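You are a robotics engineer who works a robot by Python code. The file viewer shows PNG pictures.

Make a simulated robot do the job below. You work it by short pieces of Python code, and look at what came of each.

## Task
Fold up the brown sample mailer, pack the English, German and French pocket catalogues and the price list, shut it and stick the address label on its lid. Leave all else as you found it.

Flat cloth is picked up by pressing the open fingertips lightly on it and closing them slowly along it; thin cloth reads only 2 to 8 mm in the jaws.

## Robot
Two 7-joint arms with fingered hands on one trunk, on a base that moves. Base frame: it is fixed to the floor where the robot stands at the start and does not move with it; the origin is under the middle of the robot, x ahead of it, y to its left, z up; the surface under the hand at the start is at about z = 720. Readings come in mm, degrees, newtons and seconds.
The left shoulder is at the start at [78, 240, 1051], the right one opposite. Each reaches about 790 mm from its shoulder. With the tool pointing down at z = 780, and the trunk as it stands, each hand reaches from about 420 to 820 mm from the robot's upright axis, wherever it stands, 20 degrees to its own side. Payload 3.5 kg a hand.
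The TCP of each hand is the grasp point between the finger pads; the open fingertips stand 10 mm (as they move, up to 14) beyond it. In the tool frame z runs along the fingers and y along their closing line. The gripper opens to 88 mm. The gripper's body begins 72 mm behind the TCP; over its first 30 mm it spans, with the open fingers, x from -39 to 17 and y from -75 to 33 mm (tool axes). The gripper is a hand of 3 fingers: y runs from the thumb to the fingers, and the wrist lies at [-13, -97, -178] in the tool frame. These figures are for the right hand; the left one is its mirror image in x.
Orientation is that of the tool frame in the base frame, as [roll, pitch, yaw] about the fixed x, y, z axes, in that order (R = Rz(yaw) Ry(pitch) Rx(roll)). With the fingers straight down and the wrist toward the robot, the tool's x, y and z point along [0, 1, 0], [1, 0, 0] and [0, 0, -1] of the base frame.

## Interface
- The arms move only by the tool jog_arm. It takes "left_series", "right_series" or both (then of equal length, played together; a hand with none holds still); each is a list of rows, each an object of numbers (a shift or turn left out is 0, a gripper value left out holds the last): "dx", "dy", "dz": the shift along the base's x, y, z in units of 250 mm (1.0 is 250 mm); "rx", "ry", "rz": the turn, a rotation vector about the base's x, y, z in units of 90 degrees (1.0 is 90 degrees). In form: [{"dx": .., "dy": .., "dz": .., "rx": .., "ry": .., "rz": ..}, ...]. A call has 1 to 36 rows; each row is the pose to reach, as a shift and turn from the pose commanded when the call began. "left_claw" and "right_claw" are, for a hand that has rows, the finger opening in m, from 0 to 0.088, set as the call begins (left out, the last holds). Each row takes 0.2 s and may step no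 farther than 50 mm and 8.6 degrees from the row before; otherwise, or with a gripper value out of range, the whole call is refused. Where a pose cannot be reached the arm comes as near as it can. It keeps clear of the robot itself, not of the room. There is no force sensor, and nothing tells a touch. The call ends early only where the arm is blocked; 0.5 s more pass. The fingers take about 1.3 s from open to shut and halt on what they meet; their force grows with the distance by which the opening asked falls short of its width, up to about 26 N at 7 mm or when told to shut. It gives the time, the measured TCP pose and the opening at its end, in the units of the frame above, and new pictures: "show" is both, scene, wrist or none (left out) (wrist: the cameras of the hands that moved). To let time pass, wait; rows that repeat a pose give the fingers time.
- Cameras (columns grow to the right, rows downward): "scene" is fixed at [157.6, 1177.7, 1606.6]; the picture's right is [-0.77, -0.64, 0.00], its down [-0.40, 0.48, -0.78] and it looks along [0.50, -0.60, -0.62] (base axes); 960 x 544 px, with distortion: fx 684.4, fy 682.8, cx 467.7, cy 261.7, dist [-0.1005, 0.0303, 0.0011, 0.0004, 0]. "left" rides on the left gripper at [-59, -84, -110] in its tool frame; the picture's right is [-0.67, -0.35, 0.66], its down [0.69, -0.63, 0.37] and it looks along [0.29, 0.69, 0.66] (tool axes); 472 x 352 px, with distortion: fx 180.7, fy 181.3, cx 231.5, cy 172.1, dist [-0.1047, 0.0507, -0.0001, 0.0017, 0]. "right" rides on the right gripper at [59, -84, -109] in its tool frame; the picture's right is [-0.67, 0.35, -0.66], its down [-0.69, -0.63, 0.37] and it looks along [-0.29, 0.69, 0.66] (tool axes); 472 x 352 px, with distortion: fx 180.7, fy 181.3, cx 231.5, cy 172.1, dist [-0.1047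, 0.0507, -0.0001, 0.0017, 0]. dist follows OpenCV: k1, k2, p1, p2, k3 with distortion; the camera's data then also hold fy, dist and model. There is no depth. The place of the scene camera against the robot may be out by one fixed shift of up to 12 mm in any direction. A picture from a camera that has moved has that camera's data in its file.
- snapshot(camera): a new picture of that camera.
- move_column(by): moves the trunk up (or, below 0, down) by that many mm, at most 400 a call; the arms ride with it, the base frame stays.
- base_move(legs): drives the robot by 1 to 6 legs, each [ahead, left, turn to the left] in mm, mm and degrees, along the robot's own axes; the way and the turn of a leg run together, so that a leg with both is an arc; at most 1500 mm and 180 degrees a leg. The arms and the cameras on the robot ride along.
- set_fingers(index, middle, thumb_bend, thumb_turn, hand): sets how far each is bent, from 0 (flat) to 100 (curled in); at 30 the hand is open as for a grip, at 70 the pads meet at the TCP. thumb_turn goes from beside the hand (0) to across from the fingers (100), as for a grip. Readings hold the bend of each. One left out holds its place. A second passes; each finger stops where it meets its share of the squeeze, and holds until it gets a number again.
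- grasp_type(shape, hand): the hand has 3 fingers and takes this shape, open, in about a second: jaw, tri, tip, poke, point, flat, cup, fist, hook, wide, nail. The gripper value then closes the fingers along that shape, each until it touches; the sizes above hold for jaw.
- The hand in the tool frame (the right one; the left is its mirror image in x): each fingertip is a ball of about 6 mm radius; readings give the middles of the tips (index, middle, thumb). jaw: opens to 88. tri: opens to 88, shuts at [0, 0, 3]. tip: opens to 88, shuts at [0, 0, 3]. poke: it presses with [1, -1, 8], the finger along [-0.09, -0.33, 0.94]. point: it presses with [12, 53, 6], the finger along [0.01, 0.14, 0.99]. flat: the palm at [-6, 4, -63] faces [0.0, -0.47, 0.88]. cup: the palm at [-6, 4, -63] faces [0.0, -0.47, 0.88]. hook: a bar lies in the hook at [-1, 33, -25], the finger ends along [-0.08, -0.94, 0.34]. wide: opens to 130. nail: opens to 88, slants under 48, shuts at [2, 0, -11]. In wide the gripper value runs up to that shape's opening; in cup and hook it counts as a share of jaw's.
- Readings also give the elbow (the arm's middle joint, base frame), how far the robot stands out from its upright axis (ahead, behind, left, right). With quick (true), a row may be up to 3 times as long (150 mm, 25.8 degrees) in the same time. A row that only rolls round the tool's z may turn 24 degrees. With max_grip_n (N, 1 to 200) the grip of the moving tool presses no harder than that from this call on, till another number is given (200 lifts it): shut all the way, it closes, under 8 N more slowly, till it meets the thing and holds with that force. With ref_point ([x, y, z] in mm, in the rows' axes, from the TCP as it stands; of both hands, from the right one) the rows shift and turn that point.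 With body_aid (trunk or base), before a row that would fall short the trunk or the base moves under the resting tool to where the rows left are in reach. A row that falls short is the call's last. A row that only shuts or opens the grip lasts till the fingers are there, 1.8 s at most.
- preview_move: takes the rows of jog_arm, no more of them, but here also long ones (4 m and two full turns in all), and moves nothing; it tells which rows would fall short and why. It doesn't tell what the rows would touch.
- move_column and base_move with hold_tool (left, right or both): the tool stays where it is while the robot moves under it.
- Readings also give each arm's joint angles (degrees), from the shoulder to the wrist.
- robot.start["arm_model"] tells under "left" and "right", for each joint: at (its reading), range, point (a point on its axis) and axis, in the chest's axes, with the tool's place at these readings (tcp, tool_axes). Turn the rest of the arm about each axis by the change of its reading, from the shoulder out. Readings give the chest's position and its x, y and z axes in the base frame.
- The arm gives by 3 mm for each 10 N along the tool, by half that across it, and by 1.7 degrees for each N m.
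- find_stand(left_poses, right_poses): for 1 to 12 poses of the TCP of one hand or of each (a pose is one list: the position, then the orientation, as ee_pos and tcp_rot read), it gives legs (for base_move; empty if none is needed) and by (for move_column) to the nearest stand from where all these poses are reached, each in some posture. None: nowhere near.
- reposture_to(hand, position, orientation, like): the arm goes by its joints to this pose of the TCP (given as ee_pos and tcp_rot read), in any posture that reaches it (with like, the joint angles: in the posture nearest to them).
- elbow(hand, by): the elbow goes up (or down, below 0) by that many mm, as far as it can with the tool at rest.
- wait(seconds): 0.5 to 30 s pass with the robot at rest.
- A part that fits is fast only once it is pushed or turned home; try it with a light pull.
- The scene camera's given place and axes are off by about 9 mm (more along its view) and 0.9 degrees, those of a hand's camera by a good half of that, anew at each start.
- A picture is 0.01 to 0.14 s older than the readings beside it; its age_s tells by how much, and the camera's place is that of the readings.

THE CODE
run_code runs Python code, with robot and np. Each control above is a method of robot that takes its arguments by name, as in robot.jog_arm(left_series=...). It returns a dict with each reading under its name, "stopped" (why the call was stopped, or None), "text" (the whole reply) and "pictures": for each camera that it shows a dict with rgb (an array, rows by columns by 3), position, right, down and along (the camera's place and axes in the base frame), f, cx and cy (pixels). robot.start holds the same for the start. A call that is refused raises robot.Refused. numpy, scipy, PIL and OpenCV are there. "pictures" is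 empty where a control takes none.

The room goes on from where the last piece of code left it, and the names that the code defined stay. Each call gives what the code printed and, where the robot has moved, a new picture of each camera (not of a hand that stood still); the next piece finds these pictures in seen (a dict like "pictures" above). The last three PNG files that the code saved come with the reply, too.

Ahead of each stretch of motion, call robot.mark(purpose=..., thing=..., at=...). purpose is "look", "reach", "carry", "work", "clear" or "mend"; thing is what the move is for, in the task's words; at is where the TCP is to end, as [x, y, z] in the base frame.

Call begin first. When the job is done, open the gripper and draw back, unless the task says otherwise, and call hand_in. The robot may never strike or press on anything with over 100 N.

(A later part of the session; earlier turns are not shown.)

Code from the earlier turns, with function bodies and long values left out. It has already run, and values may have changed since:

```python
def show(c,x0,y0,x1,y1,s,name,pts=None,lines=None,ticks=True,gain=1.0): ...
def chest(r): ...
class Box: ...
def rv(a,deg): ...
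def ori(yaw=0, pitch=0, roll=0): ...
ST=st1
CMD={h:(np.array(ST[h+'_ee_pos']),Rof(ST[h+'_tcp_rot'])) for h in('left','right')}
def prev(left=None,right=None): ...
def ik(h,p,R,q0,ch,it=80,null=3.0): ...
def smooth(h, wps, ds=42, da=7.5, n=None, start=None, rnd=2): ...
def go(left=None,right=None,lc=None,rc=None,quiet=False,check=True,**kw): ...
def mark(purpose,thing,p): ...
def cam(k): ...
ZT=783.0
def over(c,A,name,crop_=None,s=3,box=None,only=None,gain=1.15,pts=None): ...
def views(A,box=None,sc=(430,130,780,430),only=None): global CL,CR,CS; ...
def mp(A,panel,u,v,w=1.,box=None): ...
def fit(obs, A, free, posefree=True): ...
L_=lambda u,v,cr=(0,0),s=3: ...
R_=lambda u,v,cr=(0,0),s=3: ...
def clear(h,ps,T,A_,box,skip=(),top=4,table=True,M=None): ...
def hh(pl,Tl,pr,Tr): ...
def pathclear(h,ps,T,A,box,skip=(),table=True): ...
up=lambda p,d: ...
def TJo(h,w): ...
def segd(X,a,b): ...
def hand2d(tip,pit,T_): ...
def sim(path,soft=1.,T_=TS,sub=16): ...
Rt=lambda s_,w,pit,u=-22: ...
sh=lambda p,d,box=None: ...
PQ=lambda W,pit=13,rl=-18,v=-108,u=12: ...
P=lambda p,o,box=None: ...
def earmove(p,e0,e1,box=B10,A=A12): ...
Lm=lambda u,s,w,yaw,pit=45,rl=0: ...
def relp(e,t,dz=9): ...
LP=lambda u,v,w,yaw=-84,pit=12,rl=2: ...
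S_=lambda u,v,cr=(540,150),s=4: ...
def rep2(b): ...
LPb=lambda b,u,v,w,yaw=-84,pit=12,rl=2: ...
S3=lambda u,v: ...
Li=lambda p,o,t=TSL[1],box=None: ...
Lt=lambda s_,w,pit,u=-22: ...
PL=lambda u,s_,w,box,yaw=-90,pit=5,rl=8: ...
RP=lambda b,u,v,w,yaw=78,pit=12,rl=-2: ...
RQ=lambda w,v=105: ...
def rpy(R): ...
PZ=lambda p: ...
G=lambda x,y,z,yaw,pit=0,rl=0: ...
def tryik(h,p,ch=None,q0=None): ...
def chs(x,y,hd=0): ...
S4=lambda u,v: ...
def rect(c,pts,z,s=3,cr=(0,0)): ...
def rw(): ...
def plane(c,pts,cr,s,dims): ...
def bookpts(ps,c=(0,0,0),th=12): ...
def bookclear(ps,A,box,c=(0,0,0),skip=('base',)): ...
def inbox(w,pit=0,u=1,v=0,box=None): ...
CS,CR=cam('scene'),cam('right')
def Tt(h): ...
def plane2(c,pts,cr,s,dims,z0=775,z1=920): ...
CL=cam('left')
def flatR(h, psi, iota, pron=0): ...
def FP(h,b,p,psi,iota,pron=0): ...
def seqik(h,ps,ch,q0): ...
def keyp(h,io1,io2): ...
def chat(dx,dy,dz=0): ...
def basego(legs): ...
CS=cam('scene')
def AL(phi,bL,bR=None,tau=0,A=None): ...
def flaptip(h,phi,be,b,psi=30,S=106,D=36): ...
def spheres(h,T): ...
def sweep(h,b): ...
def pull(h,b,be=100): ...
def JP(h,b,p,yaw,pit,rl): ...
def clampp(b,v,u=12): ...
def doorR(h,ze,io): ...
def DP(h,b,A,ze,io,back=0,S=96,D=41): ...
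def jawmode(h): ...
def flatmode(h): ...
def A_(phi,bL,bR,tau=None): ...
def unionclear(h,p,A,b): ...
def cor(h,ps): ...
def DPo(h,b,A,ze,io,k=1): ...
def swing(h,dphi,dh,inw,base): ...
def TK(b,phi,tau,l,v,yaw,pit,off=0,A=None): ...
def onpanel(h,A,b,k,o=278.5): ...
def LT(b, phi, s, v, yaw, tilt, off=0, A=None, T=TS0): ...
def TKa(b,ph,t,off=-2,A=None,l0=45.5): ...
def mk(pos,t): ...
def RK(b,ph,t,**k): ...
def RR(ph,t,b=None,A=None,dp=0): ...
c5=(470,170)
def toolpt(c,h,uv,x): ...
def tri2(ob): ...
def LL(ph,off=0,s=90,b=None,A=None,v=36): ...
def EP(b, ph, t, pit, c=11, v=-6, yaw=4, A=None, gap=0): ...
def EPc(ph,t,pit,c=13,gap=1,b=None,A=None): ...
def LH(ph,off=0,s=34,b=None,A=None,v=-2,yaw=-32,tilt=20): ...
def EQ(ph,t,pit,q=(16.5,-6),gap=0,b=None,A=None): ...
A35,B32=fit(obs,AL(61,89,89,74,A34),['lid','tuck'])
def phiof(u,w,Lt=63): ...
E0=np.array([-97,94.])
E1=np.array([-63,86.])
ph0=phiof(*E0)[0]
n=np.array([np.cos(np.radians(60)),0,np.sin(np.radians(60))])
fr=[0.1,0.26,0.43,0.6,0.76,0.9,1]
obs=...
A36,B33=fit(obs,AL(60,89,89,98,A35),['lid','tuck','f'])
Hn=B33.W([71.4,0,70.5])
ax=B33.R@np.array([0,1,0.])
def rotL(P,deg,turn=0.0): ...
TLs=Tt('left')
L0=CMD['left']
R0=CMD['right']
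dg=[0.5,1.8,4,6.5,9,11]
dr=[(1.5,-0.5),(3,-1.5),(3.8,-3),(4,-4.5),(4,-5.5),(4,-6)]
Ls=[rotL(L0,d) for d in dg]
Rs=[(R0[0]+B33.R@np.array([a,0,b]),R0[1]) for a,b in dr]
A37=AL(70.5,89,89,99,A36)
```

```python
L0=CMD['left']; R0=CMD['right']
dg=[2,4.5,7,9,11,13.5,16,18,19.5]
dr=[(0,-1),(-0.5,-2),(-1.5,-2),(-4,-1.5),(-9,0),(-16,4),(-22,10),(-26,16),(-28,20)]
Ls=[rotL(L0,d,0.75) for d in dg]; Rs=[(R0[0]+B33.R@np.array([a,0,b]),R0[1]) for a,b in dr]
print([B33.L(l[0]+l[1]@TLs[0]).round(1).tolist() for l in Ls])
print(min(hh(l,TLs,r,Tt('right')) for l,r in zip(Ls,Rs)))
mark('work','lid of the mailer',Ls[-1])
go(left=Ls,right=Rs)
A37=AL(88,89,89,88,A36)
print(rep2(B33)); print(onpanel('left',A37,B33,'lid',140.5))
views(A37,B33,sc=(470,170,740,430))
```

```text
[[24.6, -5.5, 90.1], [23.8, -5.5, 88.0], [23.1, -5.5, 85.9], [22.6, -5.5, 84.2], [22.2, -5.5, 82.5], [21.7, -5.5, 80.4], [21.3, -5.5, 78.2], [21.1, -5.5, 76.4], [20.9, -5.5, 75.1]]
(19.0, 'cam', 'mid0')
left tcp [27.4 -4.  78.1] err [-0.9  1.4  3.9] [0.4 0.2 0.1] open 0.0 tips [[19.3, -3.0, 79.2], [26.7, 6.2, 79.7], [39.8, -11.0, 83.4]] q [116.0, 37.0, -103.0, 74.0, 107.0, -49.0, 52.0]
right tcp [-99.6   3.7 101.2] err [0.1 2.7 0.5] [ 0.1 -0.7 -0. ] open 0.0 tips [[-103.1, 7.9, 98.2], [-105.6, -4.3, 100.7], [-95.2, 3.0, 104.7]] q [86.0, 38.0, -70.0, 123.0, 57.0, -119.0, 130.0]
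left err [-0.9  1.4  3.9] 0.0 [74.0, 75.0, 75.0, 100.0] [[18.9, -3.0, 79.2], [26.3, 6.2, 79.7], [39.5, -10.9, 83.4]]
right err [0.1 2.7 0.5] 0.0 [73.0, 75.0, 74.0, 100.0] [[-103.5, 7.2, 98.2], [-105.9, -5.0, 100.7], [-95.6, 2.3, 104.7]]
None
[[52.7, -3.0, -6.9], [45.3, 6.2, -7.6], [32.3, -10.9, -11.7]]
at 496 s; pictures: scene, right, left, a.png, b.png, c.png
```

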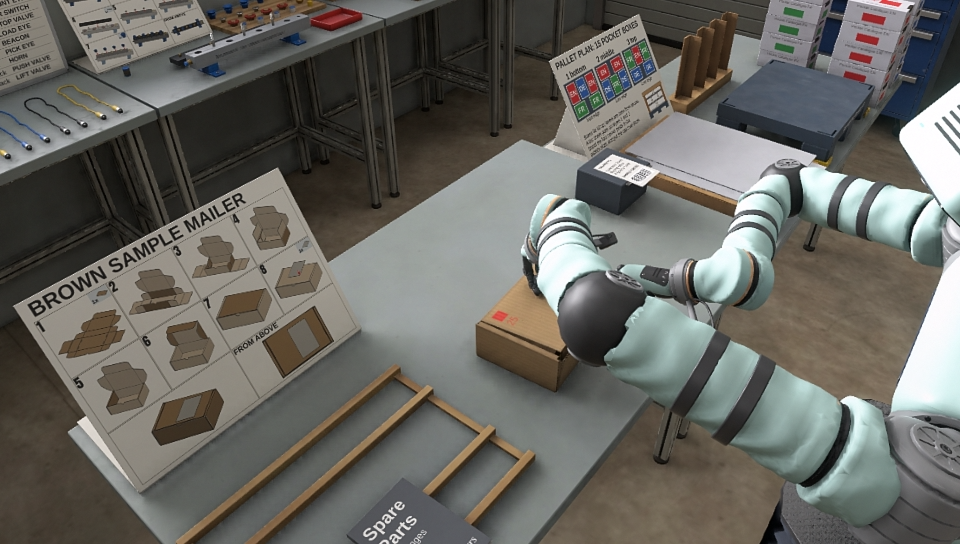

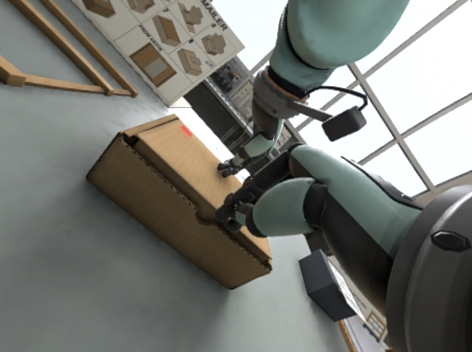

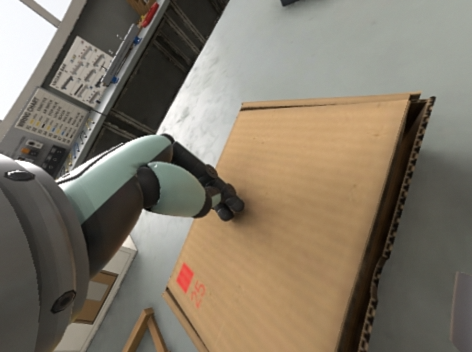

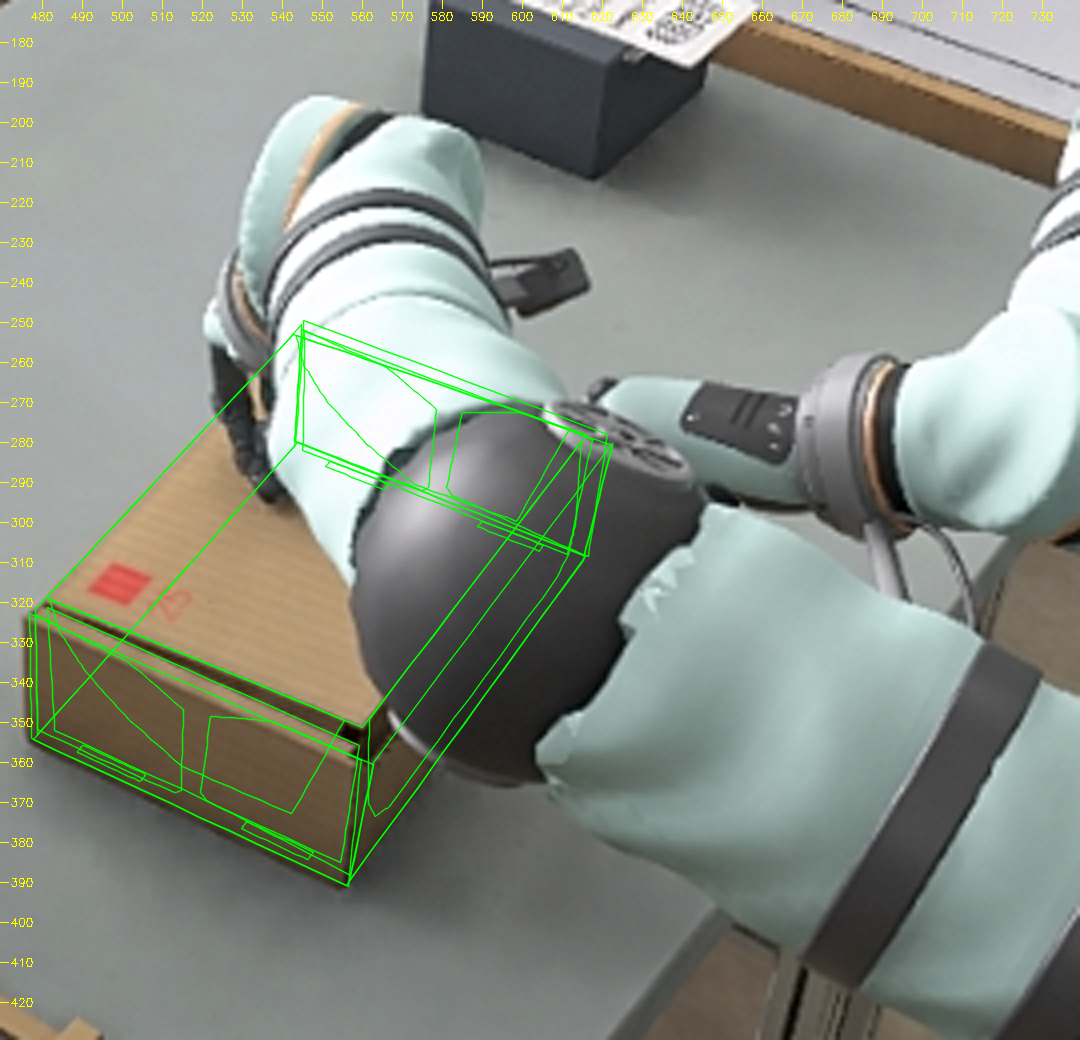

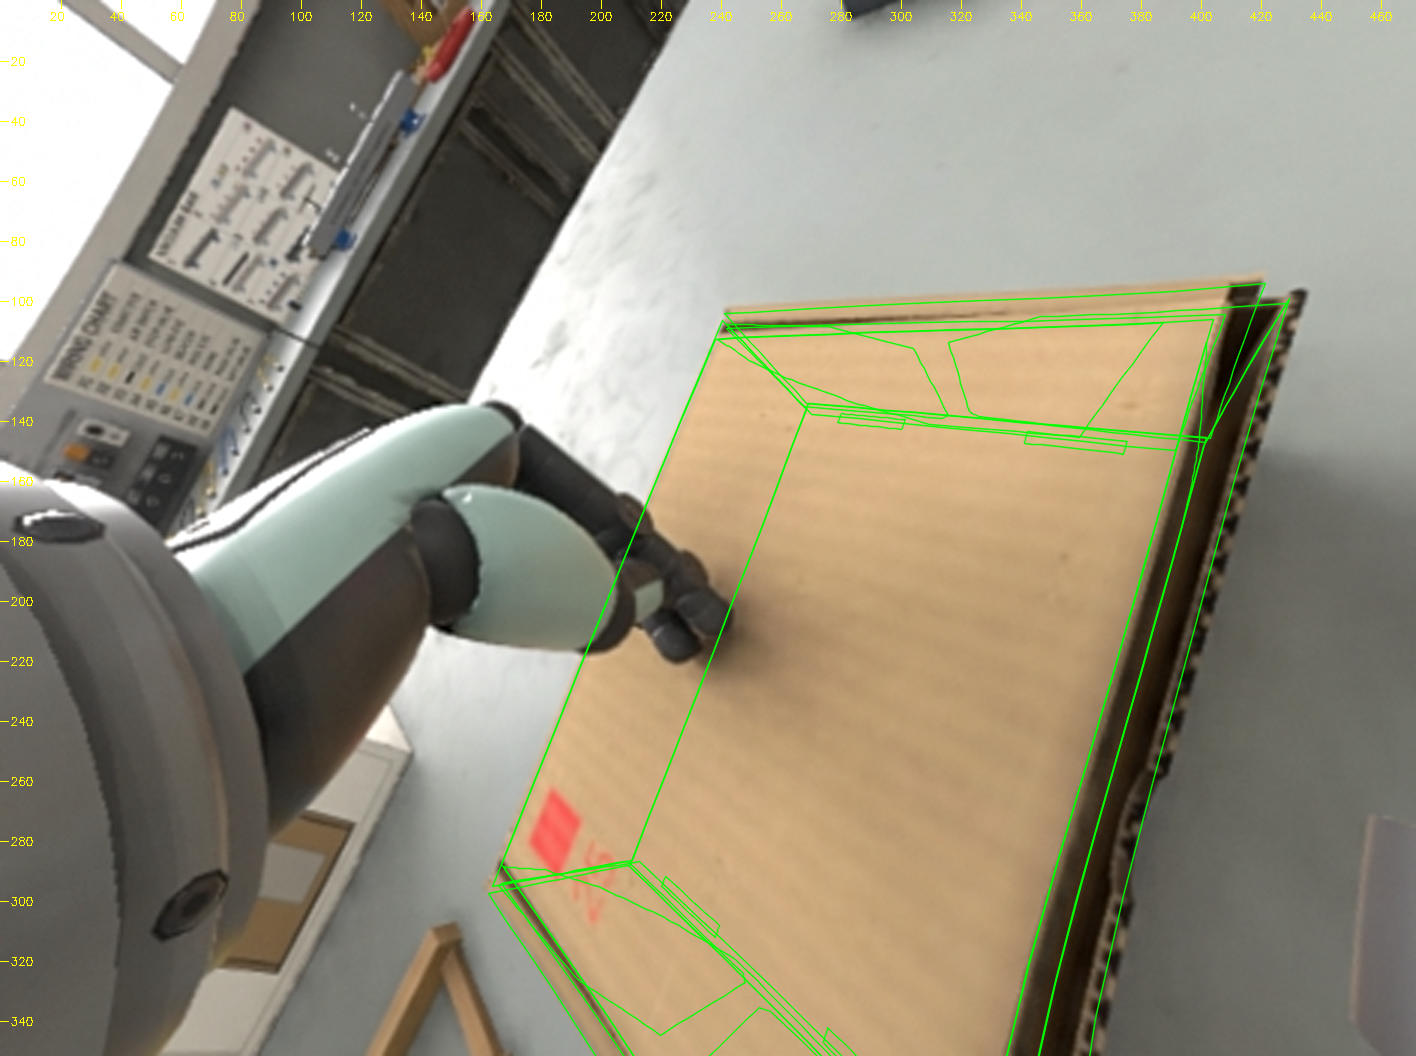

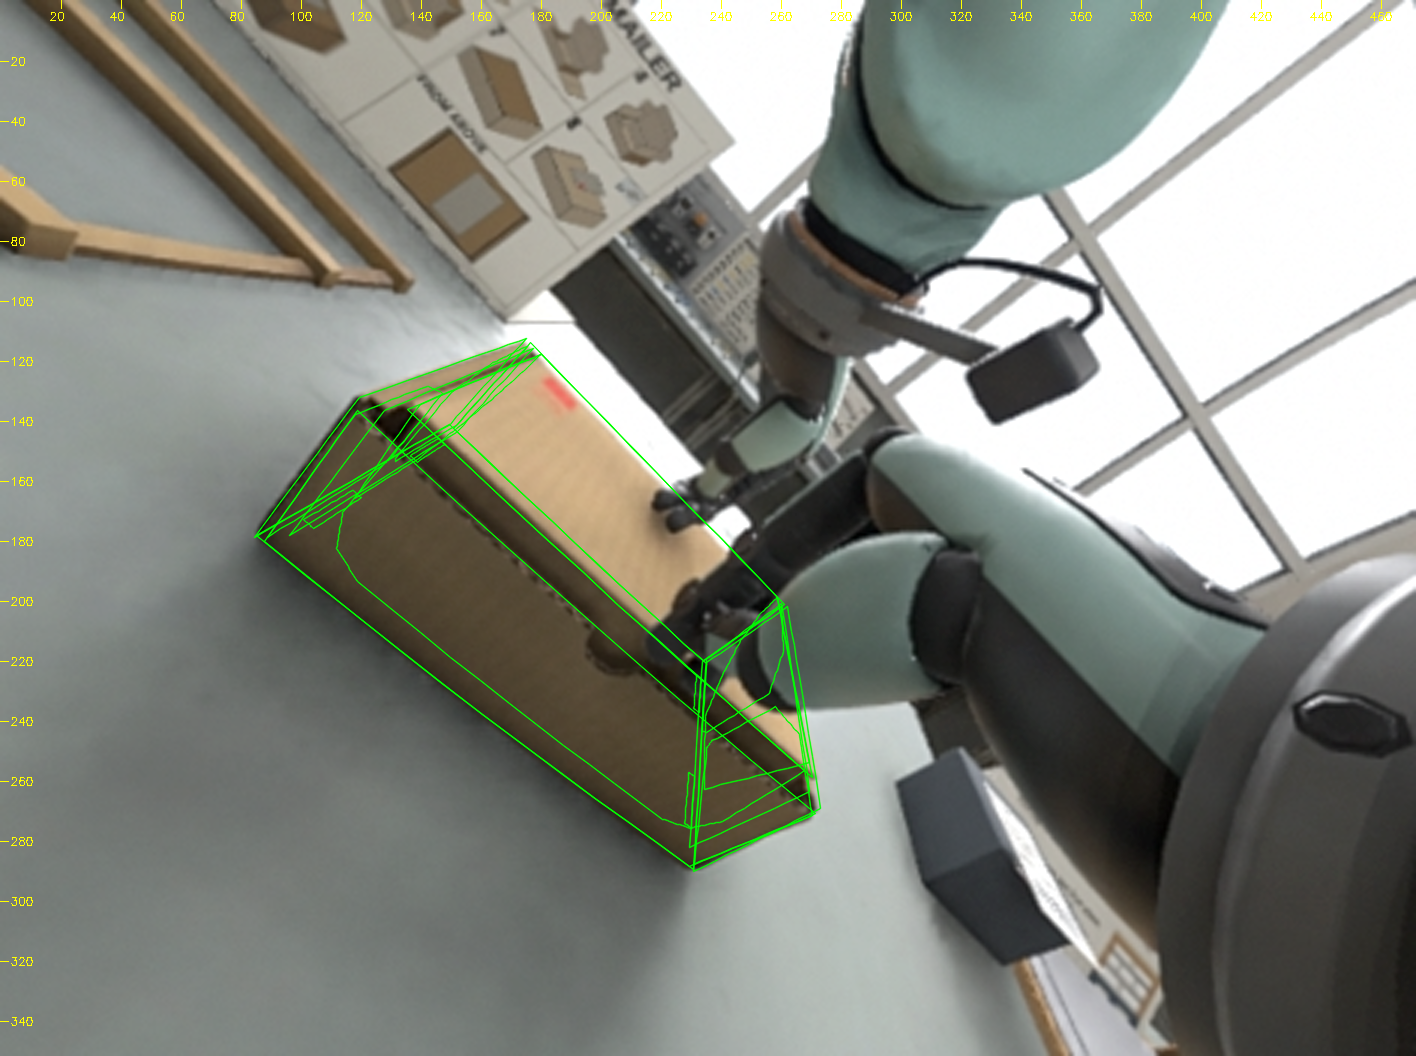

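```python
show(CL,360,70,472,200,9,'a.png',gain=1.5); show(CR,70,100,200,200,9,'b.png',gain=1.7); show(CS,465,300,595,400,9,'c.png',gain=1.5)
```

```text
at 496 s; pictures: a.png, b.png, c.png
```

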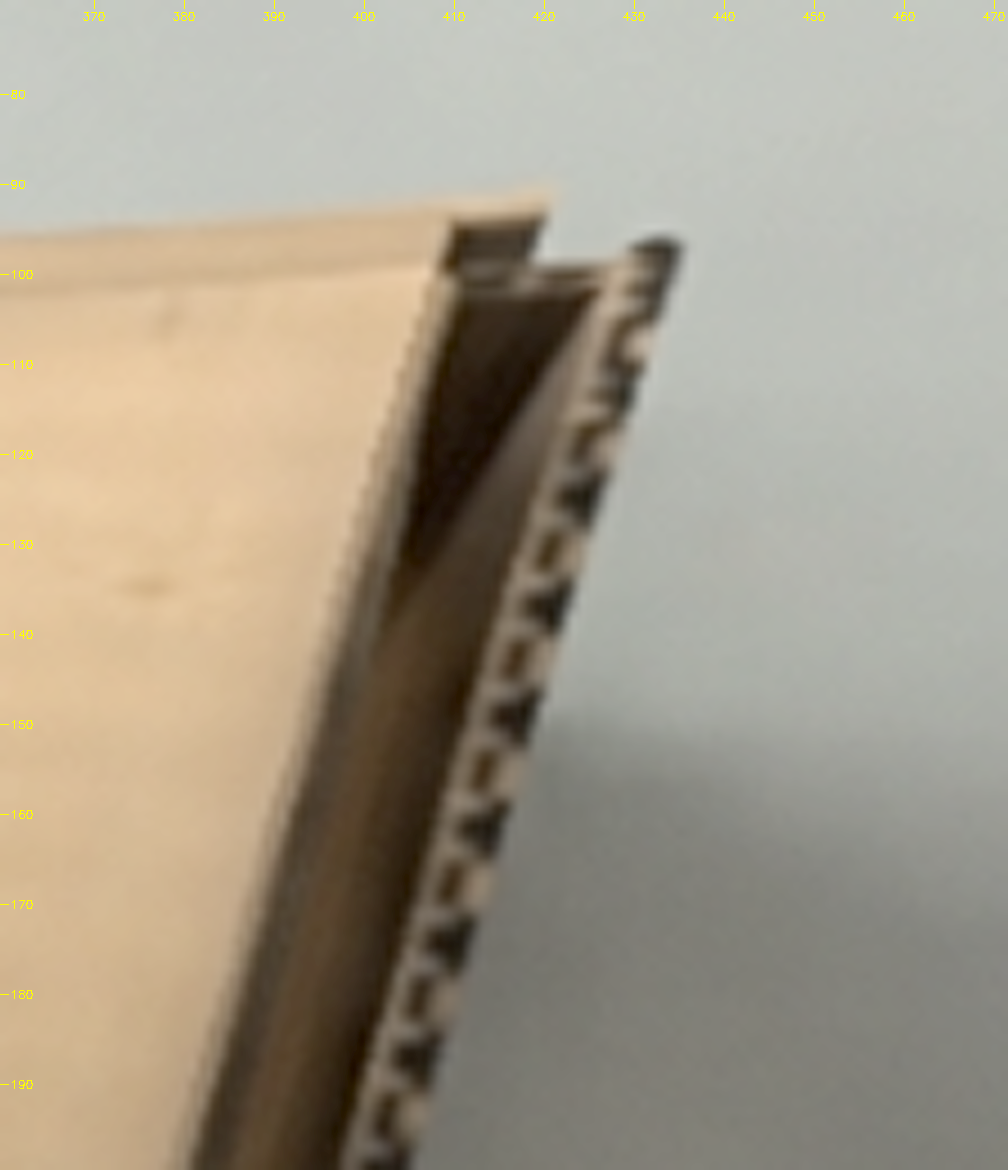

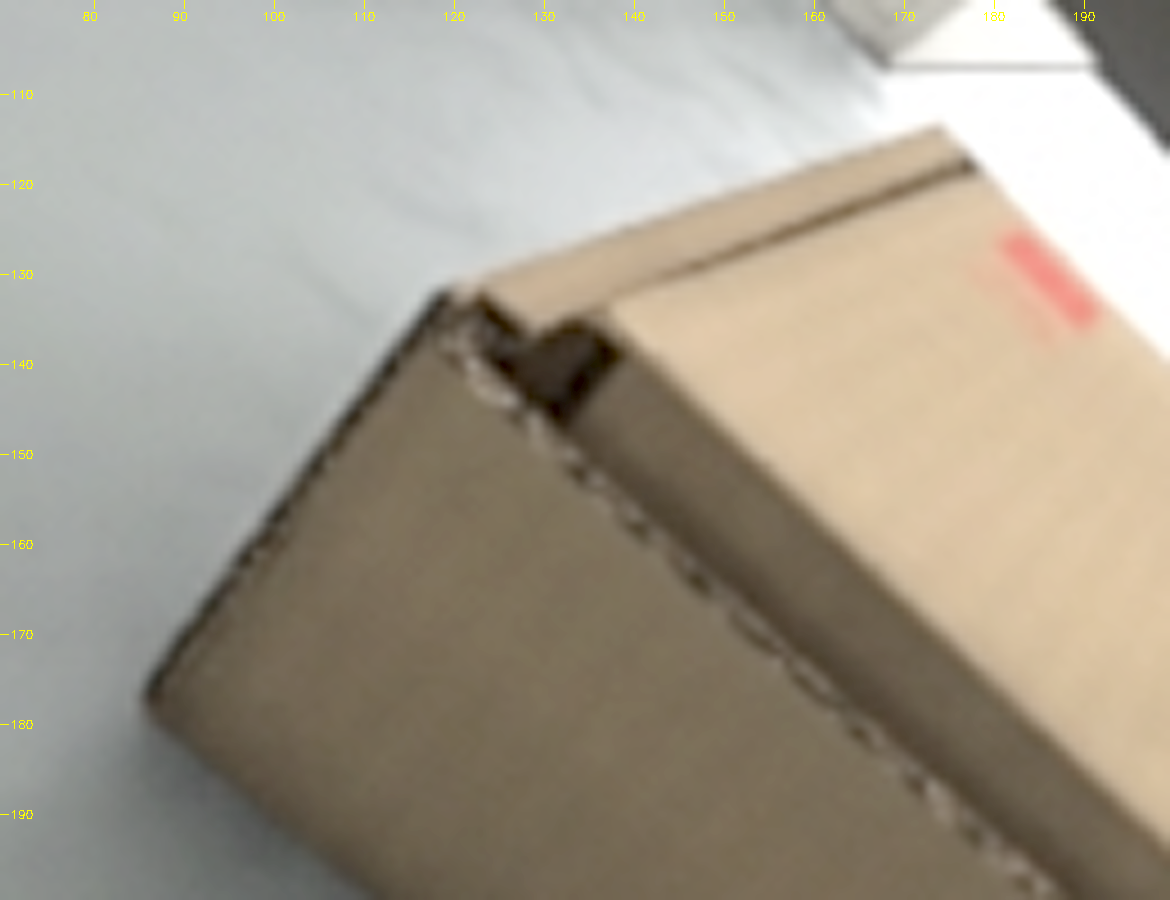

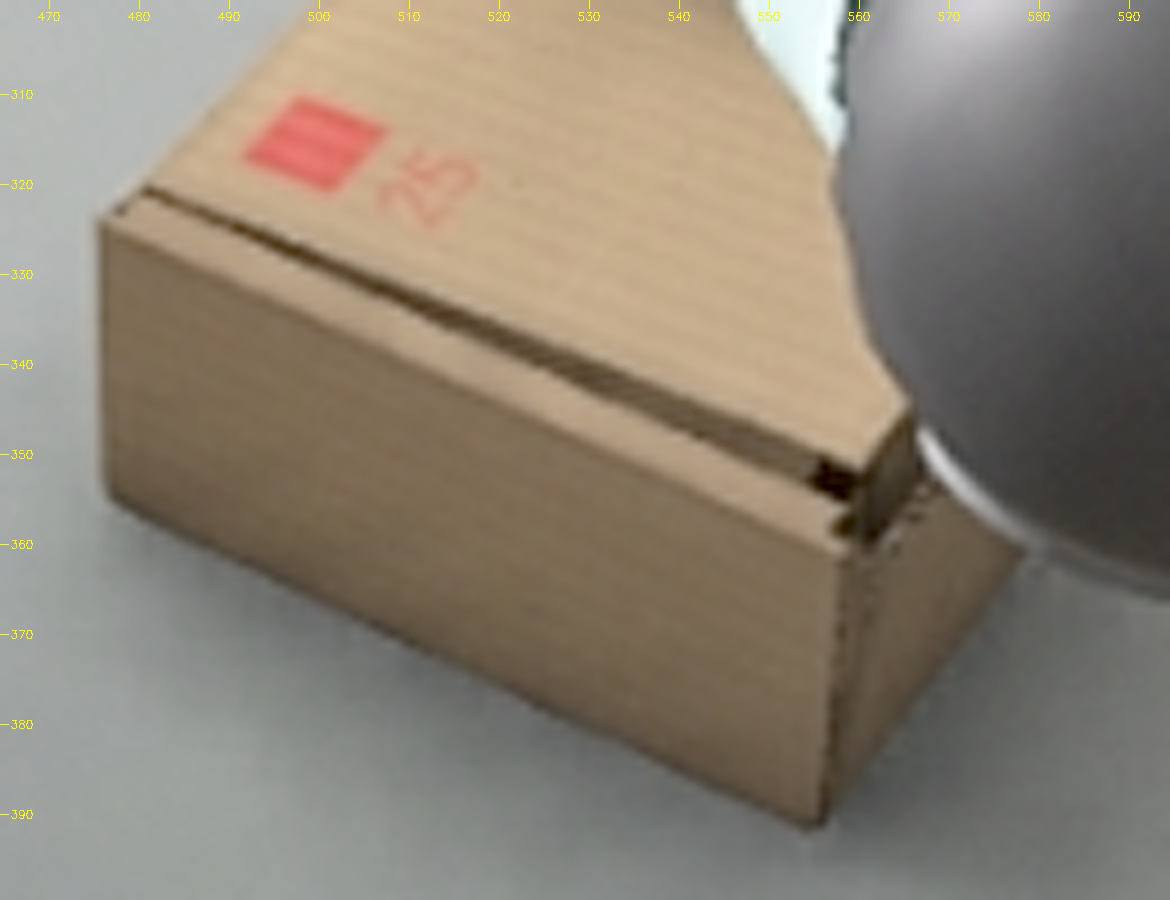

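```python
L0=CMD['left']
Ls=[up(L0,d) for d in(-1.8,-3.4,-4.4,-4.4)]
mark('work','lid of the mailer',Ls[-1])
go(left=Ls)
print(rep2(B33))
A37=AL(90,89,89,88,A36)
CS,CL,CR=cam('scene'),cam('left'),cam('right')
show(CR,70,100,200,200,9,'b.png',gain=1.7); show(CS,465,300,595,400,9,'c.png',gain=1.5)
```

```text
left tcp [27.4 -5.2 72.9] err [-0.9  0.2  3.1] [0.4 0.2 0.1] open 0.0 tips [[19.3, -4.2, 74.0], [26.7, 5.0, 74.5], [39.8, -12.2, 78.2]] q [115.0, 37.0, -103.0, 73.0, 106.0, -49.0, 52.0]
left err [-0.9  0.2  3.1] 0.0 [74.0, 75.0, 75.0, 100.0] [[18.9, -4.2, 74.0], [26.3, 5.0, 74.5], [39.5, -12.1, 78.2]]
right err [-0.4  2.4  0.1] 0.0 [73.0, 75.0, 74.0, 100.0] [[-104.1, 6.9, 97.8], [-106.5, -5.3, 100.3], [-96.1, 2.1, 104.3]]
None
at 497 s; pictures: scene, left, b.png, c.png
```

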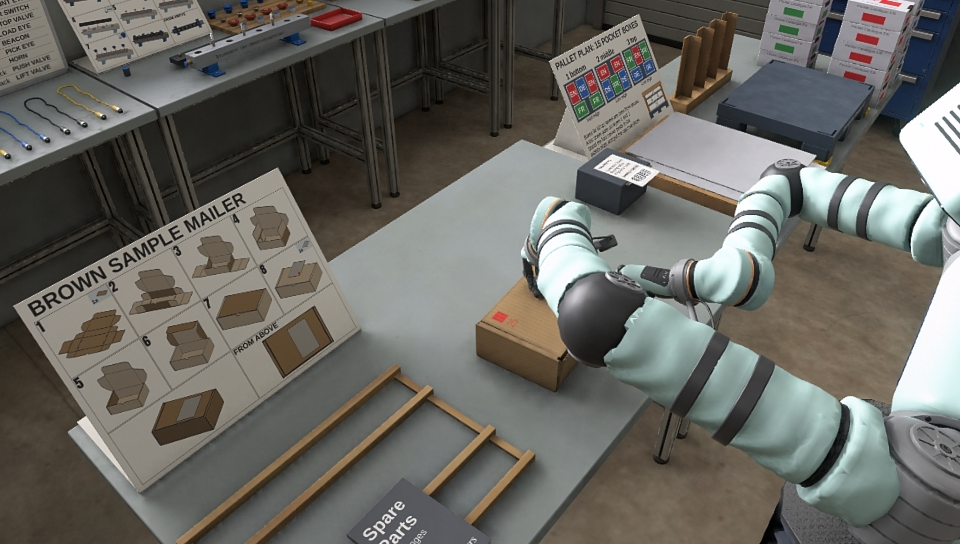

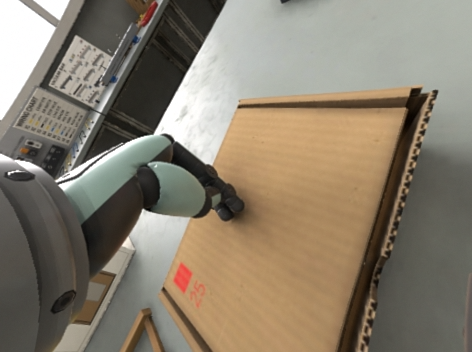

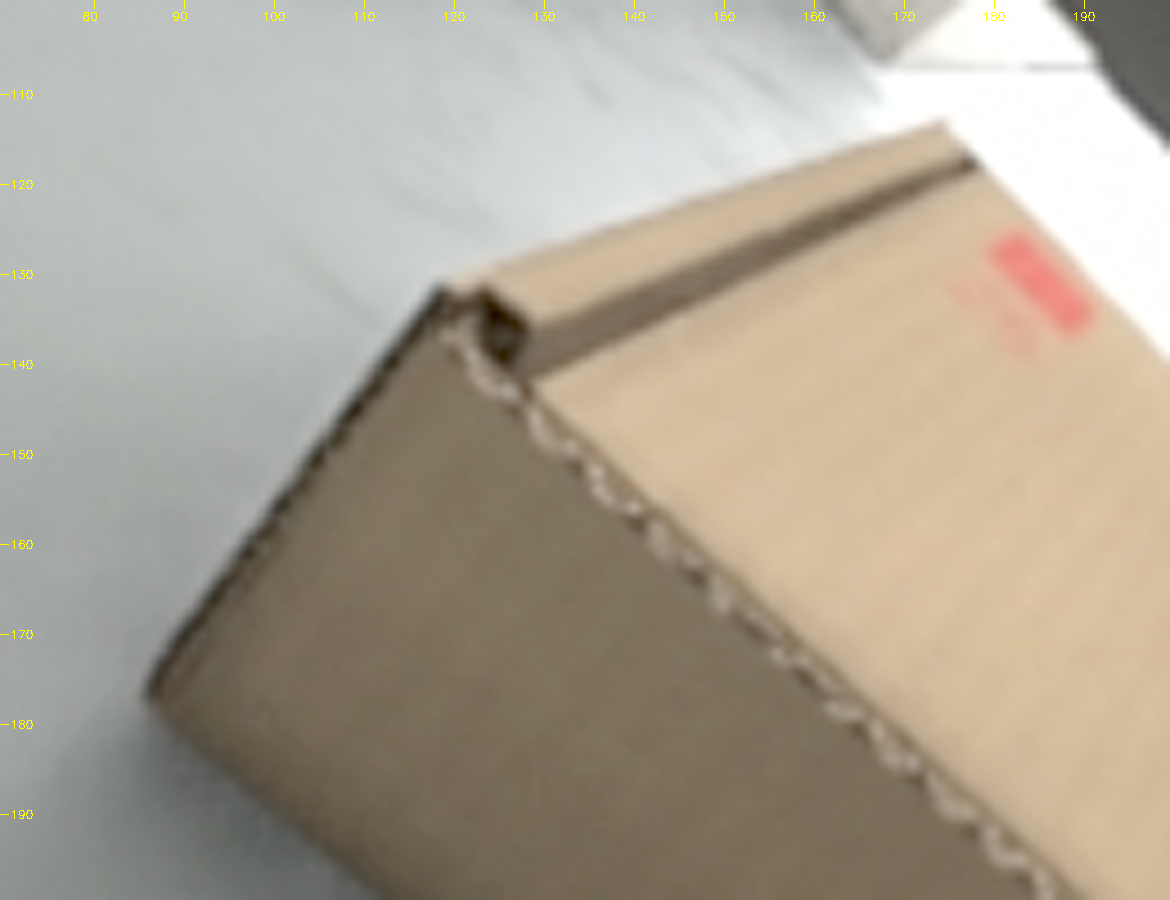

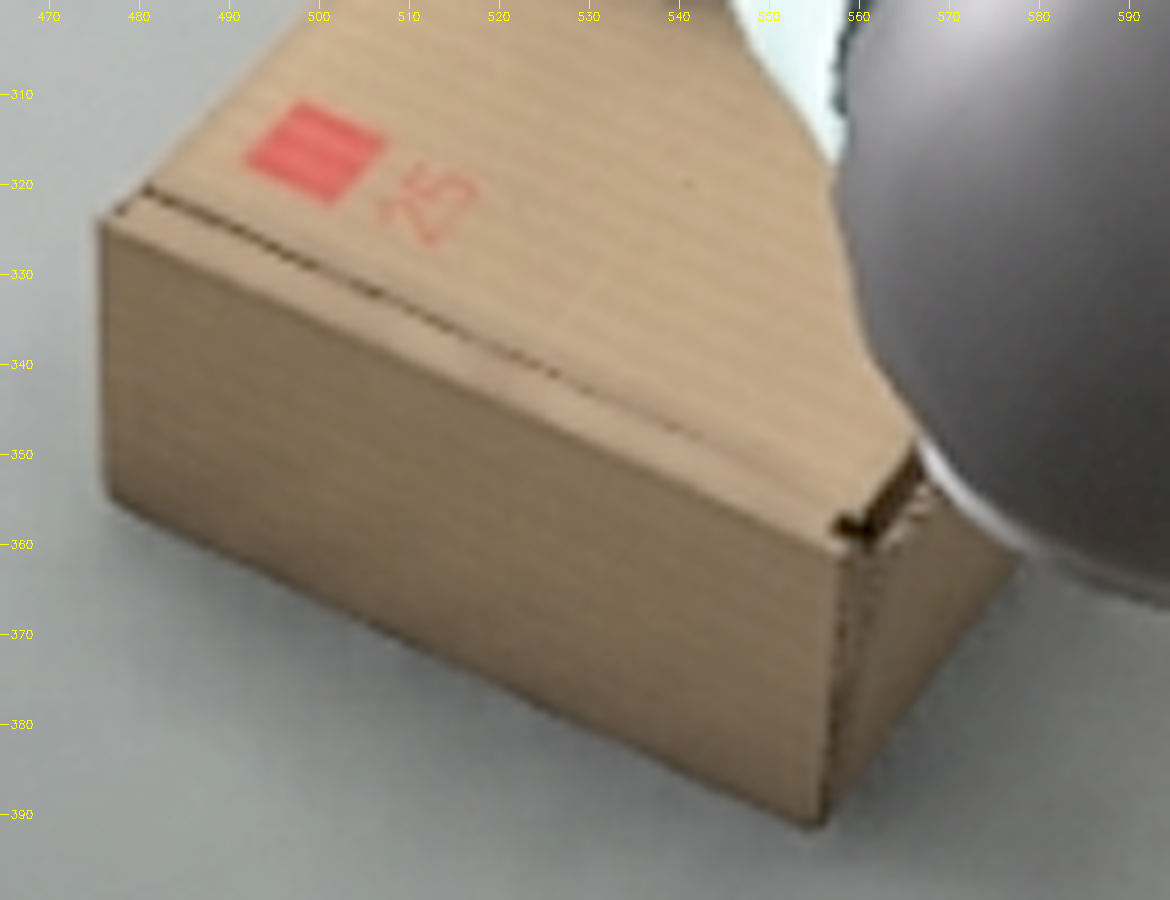

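```python
show(CS,565,135,675,225,11,'a.png',gain=1.1); show(CS,205,235,355,390,7,'b.png',gain=1.3); show(CR,120,0,250,100,9,'c.png',gain=1.4)
print(ST.keys())
```

```text
dict_keys(['stopped', 'text', 't', 'left_ee_pos', 'left_tcp_rot', 'left_gripper_width', 'left_shape', 'left_bend', 'left_fingertips', 'left_joint angles', 'left_elbow', 'right_ee_pos', 'right_tcp_rot', 'right_gripper_width', 'right_shape', 'right_bend', 'right_fingertips', 'right_joint angles', 'right_elbow', "left joints allow a turn about the tool's z of", 'trunk travel left (down, up)', 'robot x, y, heading', 'stands out', 'chest position', 'chest axes', 'pictures'])
at 497 s; pictures: a.png, b.png, c.png
```

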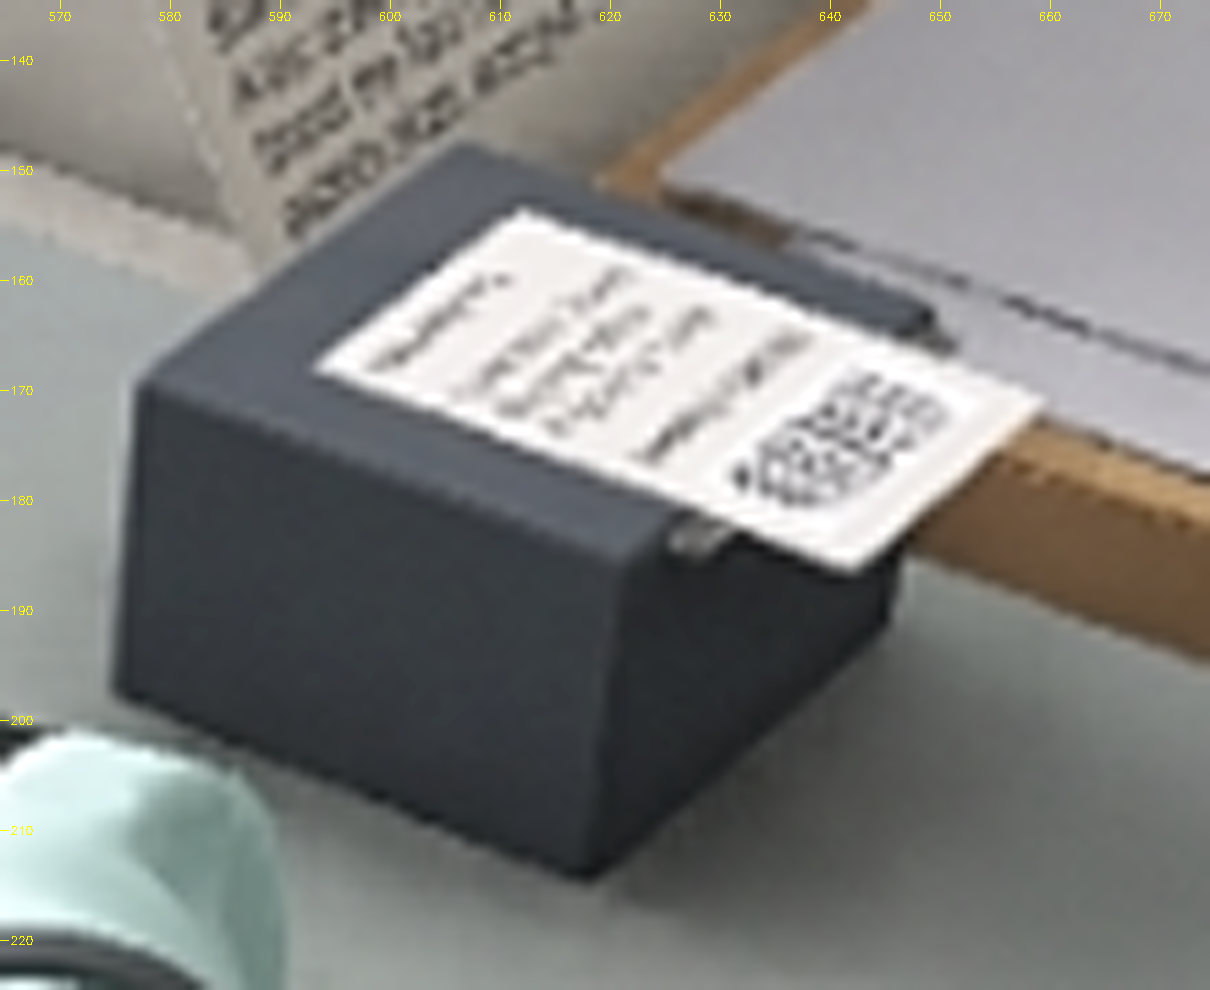

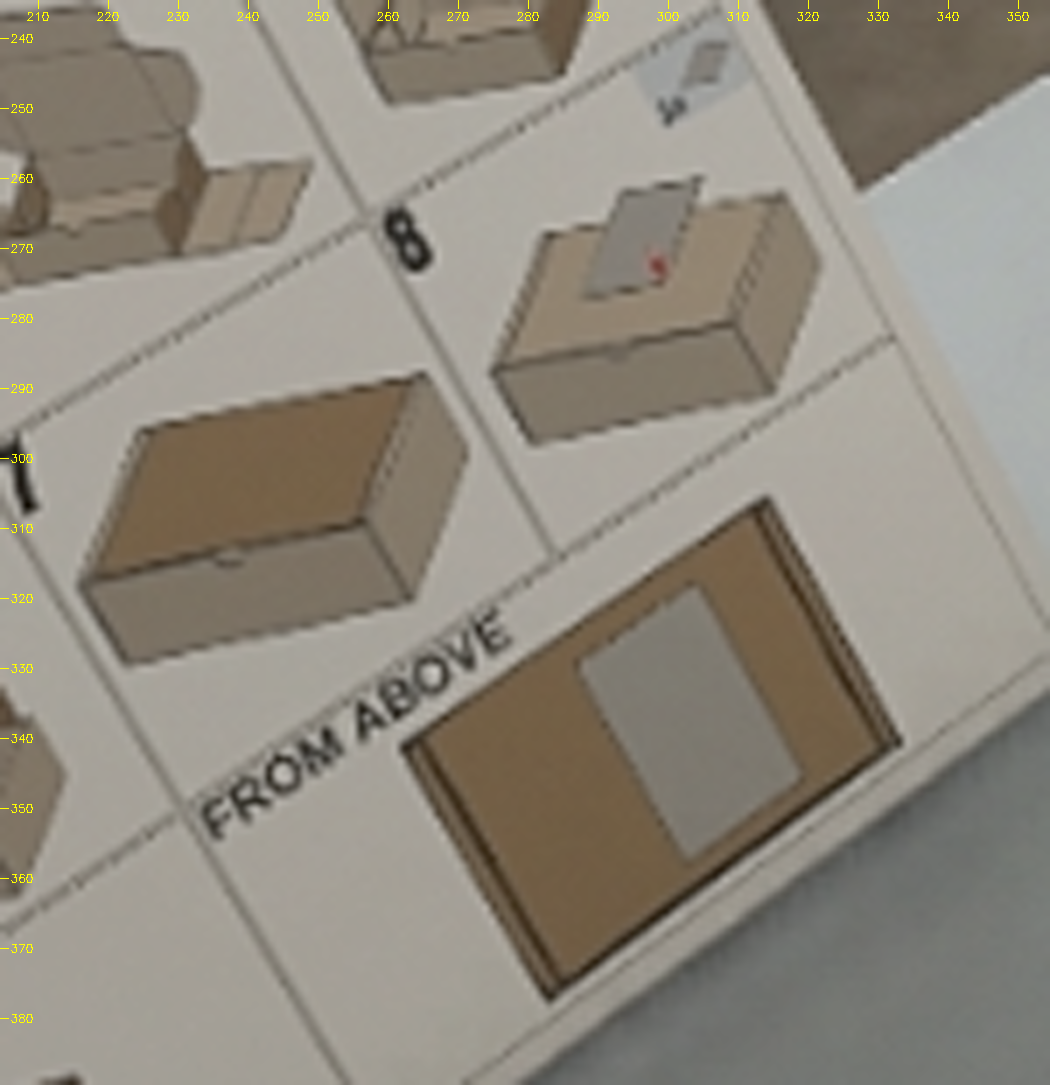

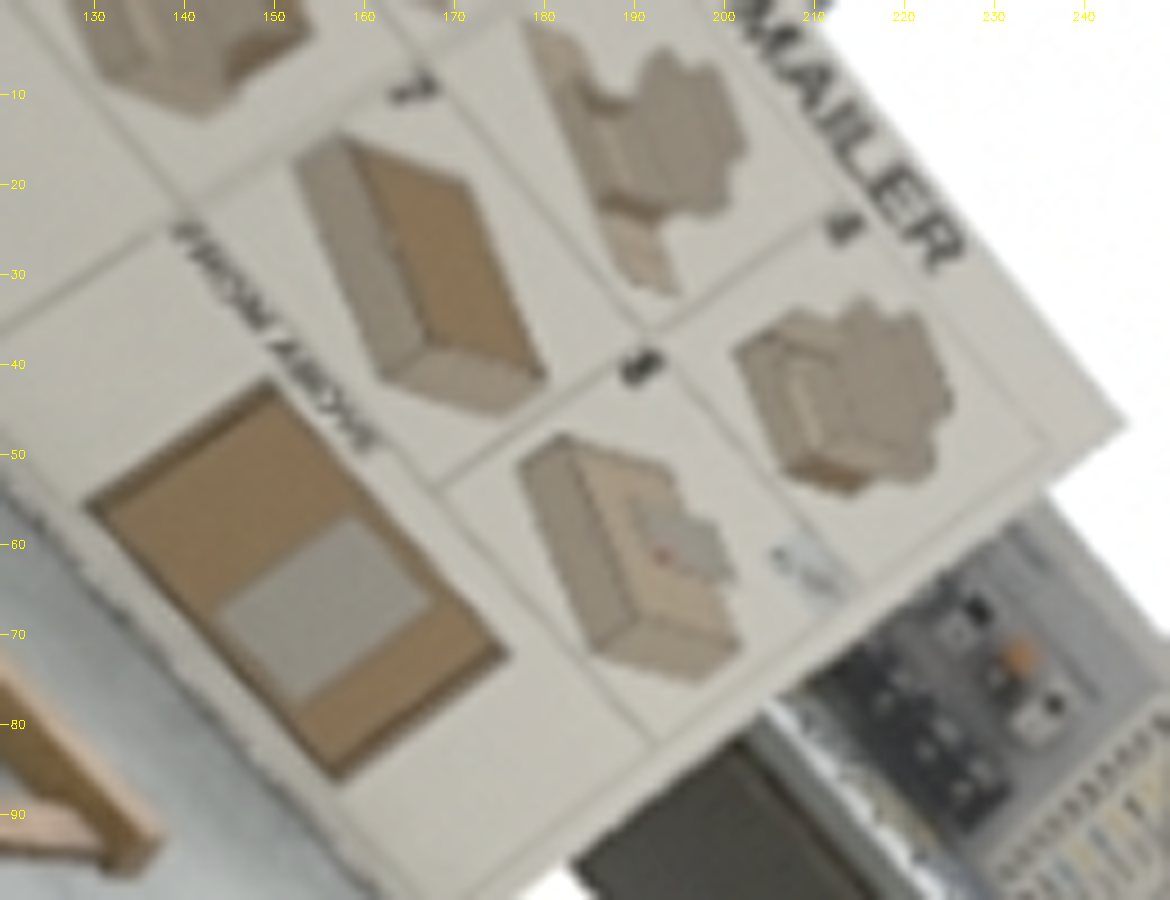

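```python
import cv2
dst=np.float32([[72.5,111],[72.5,-111],[-72.5,-111],[-72.5,111]])
for src,lab in(([(400,745),(767,494),(904,743),(550,1002)],[(577,662),(697,581),(804,775),(690,861)]),([(270,376),(512,655),(337,785),(80,505)],[(352,513),(432,601),(297,705),(212,612)])):
    H=cv2.getPerspectiveTransform(np.float32(src),dst); L=cv2.perspectiveTransform(np.float32([lab]),H)[0]; print(L.round(1).tolist(),L.mean(0).round(1))
for z in (850,855,858):
    print(z,rect(CS,[(313,372),(524,208),(1048,400),(856,573)],z,11,(565,135)).round(1).tolist())
print(rect(CS,[(138,383),(466,140),(935,312),(622,565)],852.5,11,(565,135)).round(1).tolist())
print(rect(CS,[(112,692),(590,885),(890,622)],783,11,(565,135)).round(1).tolist())
print(ST['right_joint angles'],ST['right_elbow'],ST['left_shape'],ST['right_shape'])
```

```text
[[57.099998474121094, 16.0], [56.400001525878906, -57.099998474121094], [-55.400001525878906, -56.599998474121094], [-56.70000076293945, 16.100000381469727]] [  0.3 -20.4]
[[54.0, 17.399999618530273], [55.599998474121094, -54.29999923706055], [-56.599998474121094, -57.20000076293945], [-56.70000076293945, 17.299999237060547]] [ -0.9 -19.2]
850 [[757.9, 64.7, 850.0], [758.7, -15.1, 850.0], [644.3, -14.2, 850.0], [643.0, 63.3, 850.0]]
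855 [[753.8, 72.2, 855.0], [754.7, -7.1, 855.0], [640.9, -6.2, 855.0], [639.7, 70.8, 855.0]]
858 [[751.4, 76.6, 858.0], [752.2, -2.3, 858.0], [639.0, -1.4, 858.0], [637.7, 75.3, 858.0]]
[[779.4, 92.6, 852.5], [779.6, -27.6, 852.5], [674.8, -26.0, 852.5], [675.9, 91.5, 852.5]]
[[779.0, 92.5, 783.0], [673.2, 91.9, 783.0], [673.2, -25.1, 783.0]]
[86.1, 37.7, -70.5, 123.3, 56.9, -119.0, 129.9] [358.8, 137.2, 995.6] wide wide
at 497 s; pictures: none, as the robot has not moved
```

```python
PG=G(654,34.5,855,0,60)
PP=G(600,34.5,864,0,60)
Rs=smooth('right',[G(490,380,905,5,34),G(545,110,900,0,55),PP],ds=45,da=7.5)
LW=(B33.W([38,78,135]),B33.R@rv([0,1,0],3)@ori(-45,0,0))
Ls=smooth('left',[up(CMD['left'],38),LW],ds=22)
print(len(Rs),len(Ls),prev(left=Ls+[Ls[-1]]*(len(Rs)-len(Ls)),right=Rs))
A37=AL(92.5,89,89,85,A36)
print(pathclear('right',Rs,TJo('right',32),A37,B33))
q=np.array(ST['right_joint angles'],float)
PLAY=(B33.W([-40,-18,92]),B33.R@ori(0,66,0))
for P in Rs+[PG,up(PG,60),G(560,250,930,3,60),up(PLAY,40),PLAY]:
    q,e,pts=ik('right',P[0],P[1],q,chest(ST)); print(P[0].round(),q.round().astype(int).tolist(),round(e,1),'elbow',np.round(pts[3]),'wrist',np.round(pts[5]))
print(clear('right',PG,TJo('right',32),A37,B33),clear('right',PLAY,TJo('right',0),A37,B33))
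```

```text
11 7 every row is in reach
left fingertips at the last pose, as now bent (base frame): [[610.0, 545.0, 919.0], [618.0, 554.0, 920.0], [629.0, 536.0, 924.0]]
right fingertips at the last pose, as now bent (base frame): [[598.0, 40.0, 860.0], [595.0, 28.0, 861.0], [601.0, 35.0, 871.0]]
((38.7, 'f', 'idx7'), 0)
[490. 425. 891.] [44, 6, -30, 126, 19, -114, 69] 0.1 elbow [227. 226. 793.] wrist [ 324.  395. 1004.]
[492. 382. 901.] [40, 11, -27, 132, 16, -106, 64] 0.1 elbow [211. 193. 784.] wrist [315. 354. 997.]
[499. 339. 904.] [35, 17, -22, 135, 16, -98, 61] 0.1 elbow [194. 153. 781.] wrist [315. 313. 987.]
[507. 296. 903.] [31, 23, -17, 136, 15, -87, 58] 0.1 elbow [174. 115. 783.] wrist [319. 272. 975.]
[516. 252. 903.] [26, 29, -11, 135, 15, -76, 55] 0.1 elbow [151.  82. 788.] wrist [324. 231. 963.]
[525. 209. 902.] [21, 33, -5, 133, 14, -64, 52] 0.1 elbow [128.  57. 795.] wrist [329. 190. 951.]
[534. 166. 901.] [17, 36, 1, 129, 13, -52, 49] 0.1 elbow [108.  41. 800.] wrist [335. 150. 939.]
[545. 123. 898.] [15, 37, 6, 124, 13, -40, 44] 0.0 elbow [ 95.  32. 805.] wrist [344. 109. 924.]
[564.  85. 887.] [15, 38, 8, 115, 13, -28, 39] 0.0 elbow [ 95.  27. 808.] wrist [362.  72. 904.]
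[588.  51. 872.] [17, 39, 9, 104, 13, -16, 33] 0.0 elbow [107.  23. 814.] wrist [386.  38. 881.]
[600.  34. 864.] [19, 40, 8, 98, 14, -10, 31] 0.0 elbow [115.  20. 818.] wrist [398.  22. 869.]
[654.  34. 855.] [29, 40, 4, 85, 12, -5, 28] 0.1 elbow [166.  30. 828.] wrist [451.  22. 860.]
[654.  34. 915.] [31, 45, 5, 91, 19, -15, 31] 0.0 elbow [173.  11. 848.] wrist [452.  22. 920.]
[560. 250. 930.] [27, 27, -11, 126, -7, -50, 55] 0.1 elbow [154.  93. 784.] wrist [359. 227. 935.]
[552. 439. 915.] [39, 12, -37, 112, -40, -59, 78] 0.0 elbow [203. 190. 780.] wrist [352. 404. 899.]
[552. 439. 875.] [35, 12, -39, 107, -49, -55, 86] 0.1 elbow [187. 185. 773.] wrist [352. 404. 859.]
[(32.0, 'table', 'wrist'), (231.7, 'oR', 'cam'), (234.1, 'f', 'cam'), (234.1, 'feR', 'cam')] [(11.7, 'lid', 'th7'), (12.2, 'f', 'th4'), (15.6, 'tuck', 'th5'), (30.8, 'table', 'wrist')]
at 497 s; pictures: scene
```

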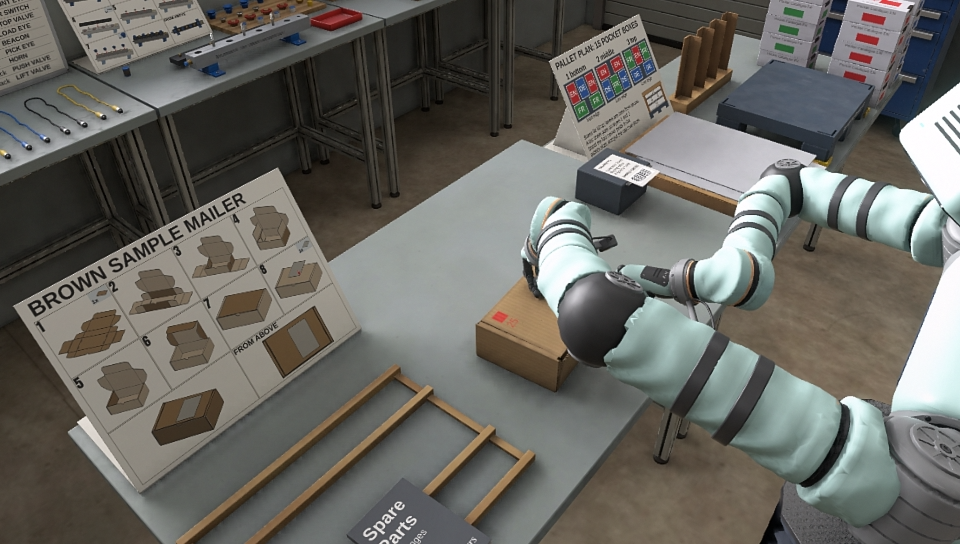

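```python
mark('reach','address label',PP)
go(left=Ls,right=Rs,lc=8,rc=32)
print(rep2(B33)); print(Tt('left'),Tt('right'),ST['right_elbow'])
views(A37,B33,sc=(440,130,780,430))
show(CR,0,0,472,352,3,'c.png')
```

```text
left tcp [ 39.3  79.2 136.4] err [0.4 1.3 1.4] [ 0.6 -0.2  0.2] open 2.5 tips [[33.4, 79.1, 138.7], [42.8, 88.5, 139.1], [48.8, 72.0, 142.7]] q [114.0, 54.0, -95.0, 80.0, 118.0, -53.0, 26.0]
right tcp [ -38.9 -425.9   81.4] err [-0.8 -0.9  0.4] [ 0.3 -0.3 -0.5] open 12.9 tips [[-42.8, -420.3, 81.7], [-46.1, -434.5, 84.4], [-40.2, -426.5, 89.8]] q [63.0, 88.0, -82.0, 102.0, -39.0, -63.0, 167.0]
left err [0.4 1.3 1.4] 2.5 [74.0, 75.0, 81.0, 100.0] [[32.6, 79.1, 138.7], [41.9, 88.6, 139.1], [48.0, 72.2, 142.7]]
right err [-0.8 -0.9  0.4] 12.9 [75.0, 75.0, 79.0, 100.0] [[-40.9, -420.7, 81.7], [-44.1, -434.9, 84.4], [-38.2, -426.9, 89.8]]
None
[[-4.3 -4.1 -2. ]
 [ 9.  -4.2 -2.8]
 [ 1.5 11.5 -6.8]] [[ 5.  -2.  -4.1]
 [-9.5 -0.4 -6.8]
 [-0.8  6.7 -5.2]] [184.2, -64.4, 1050.5]
at 500 s; pictures: scene, right, left, a.png, b.png, c.png
```

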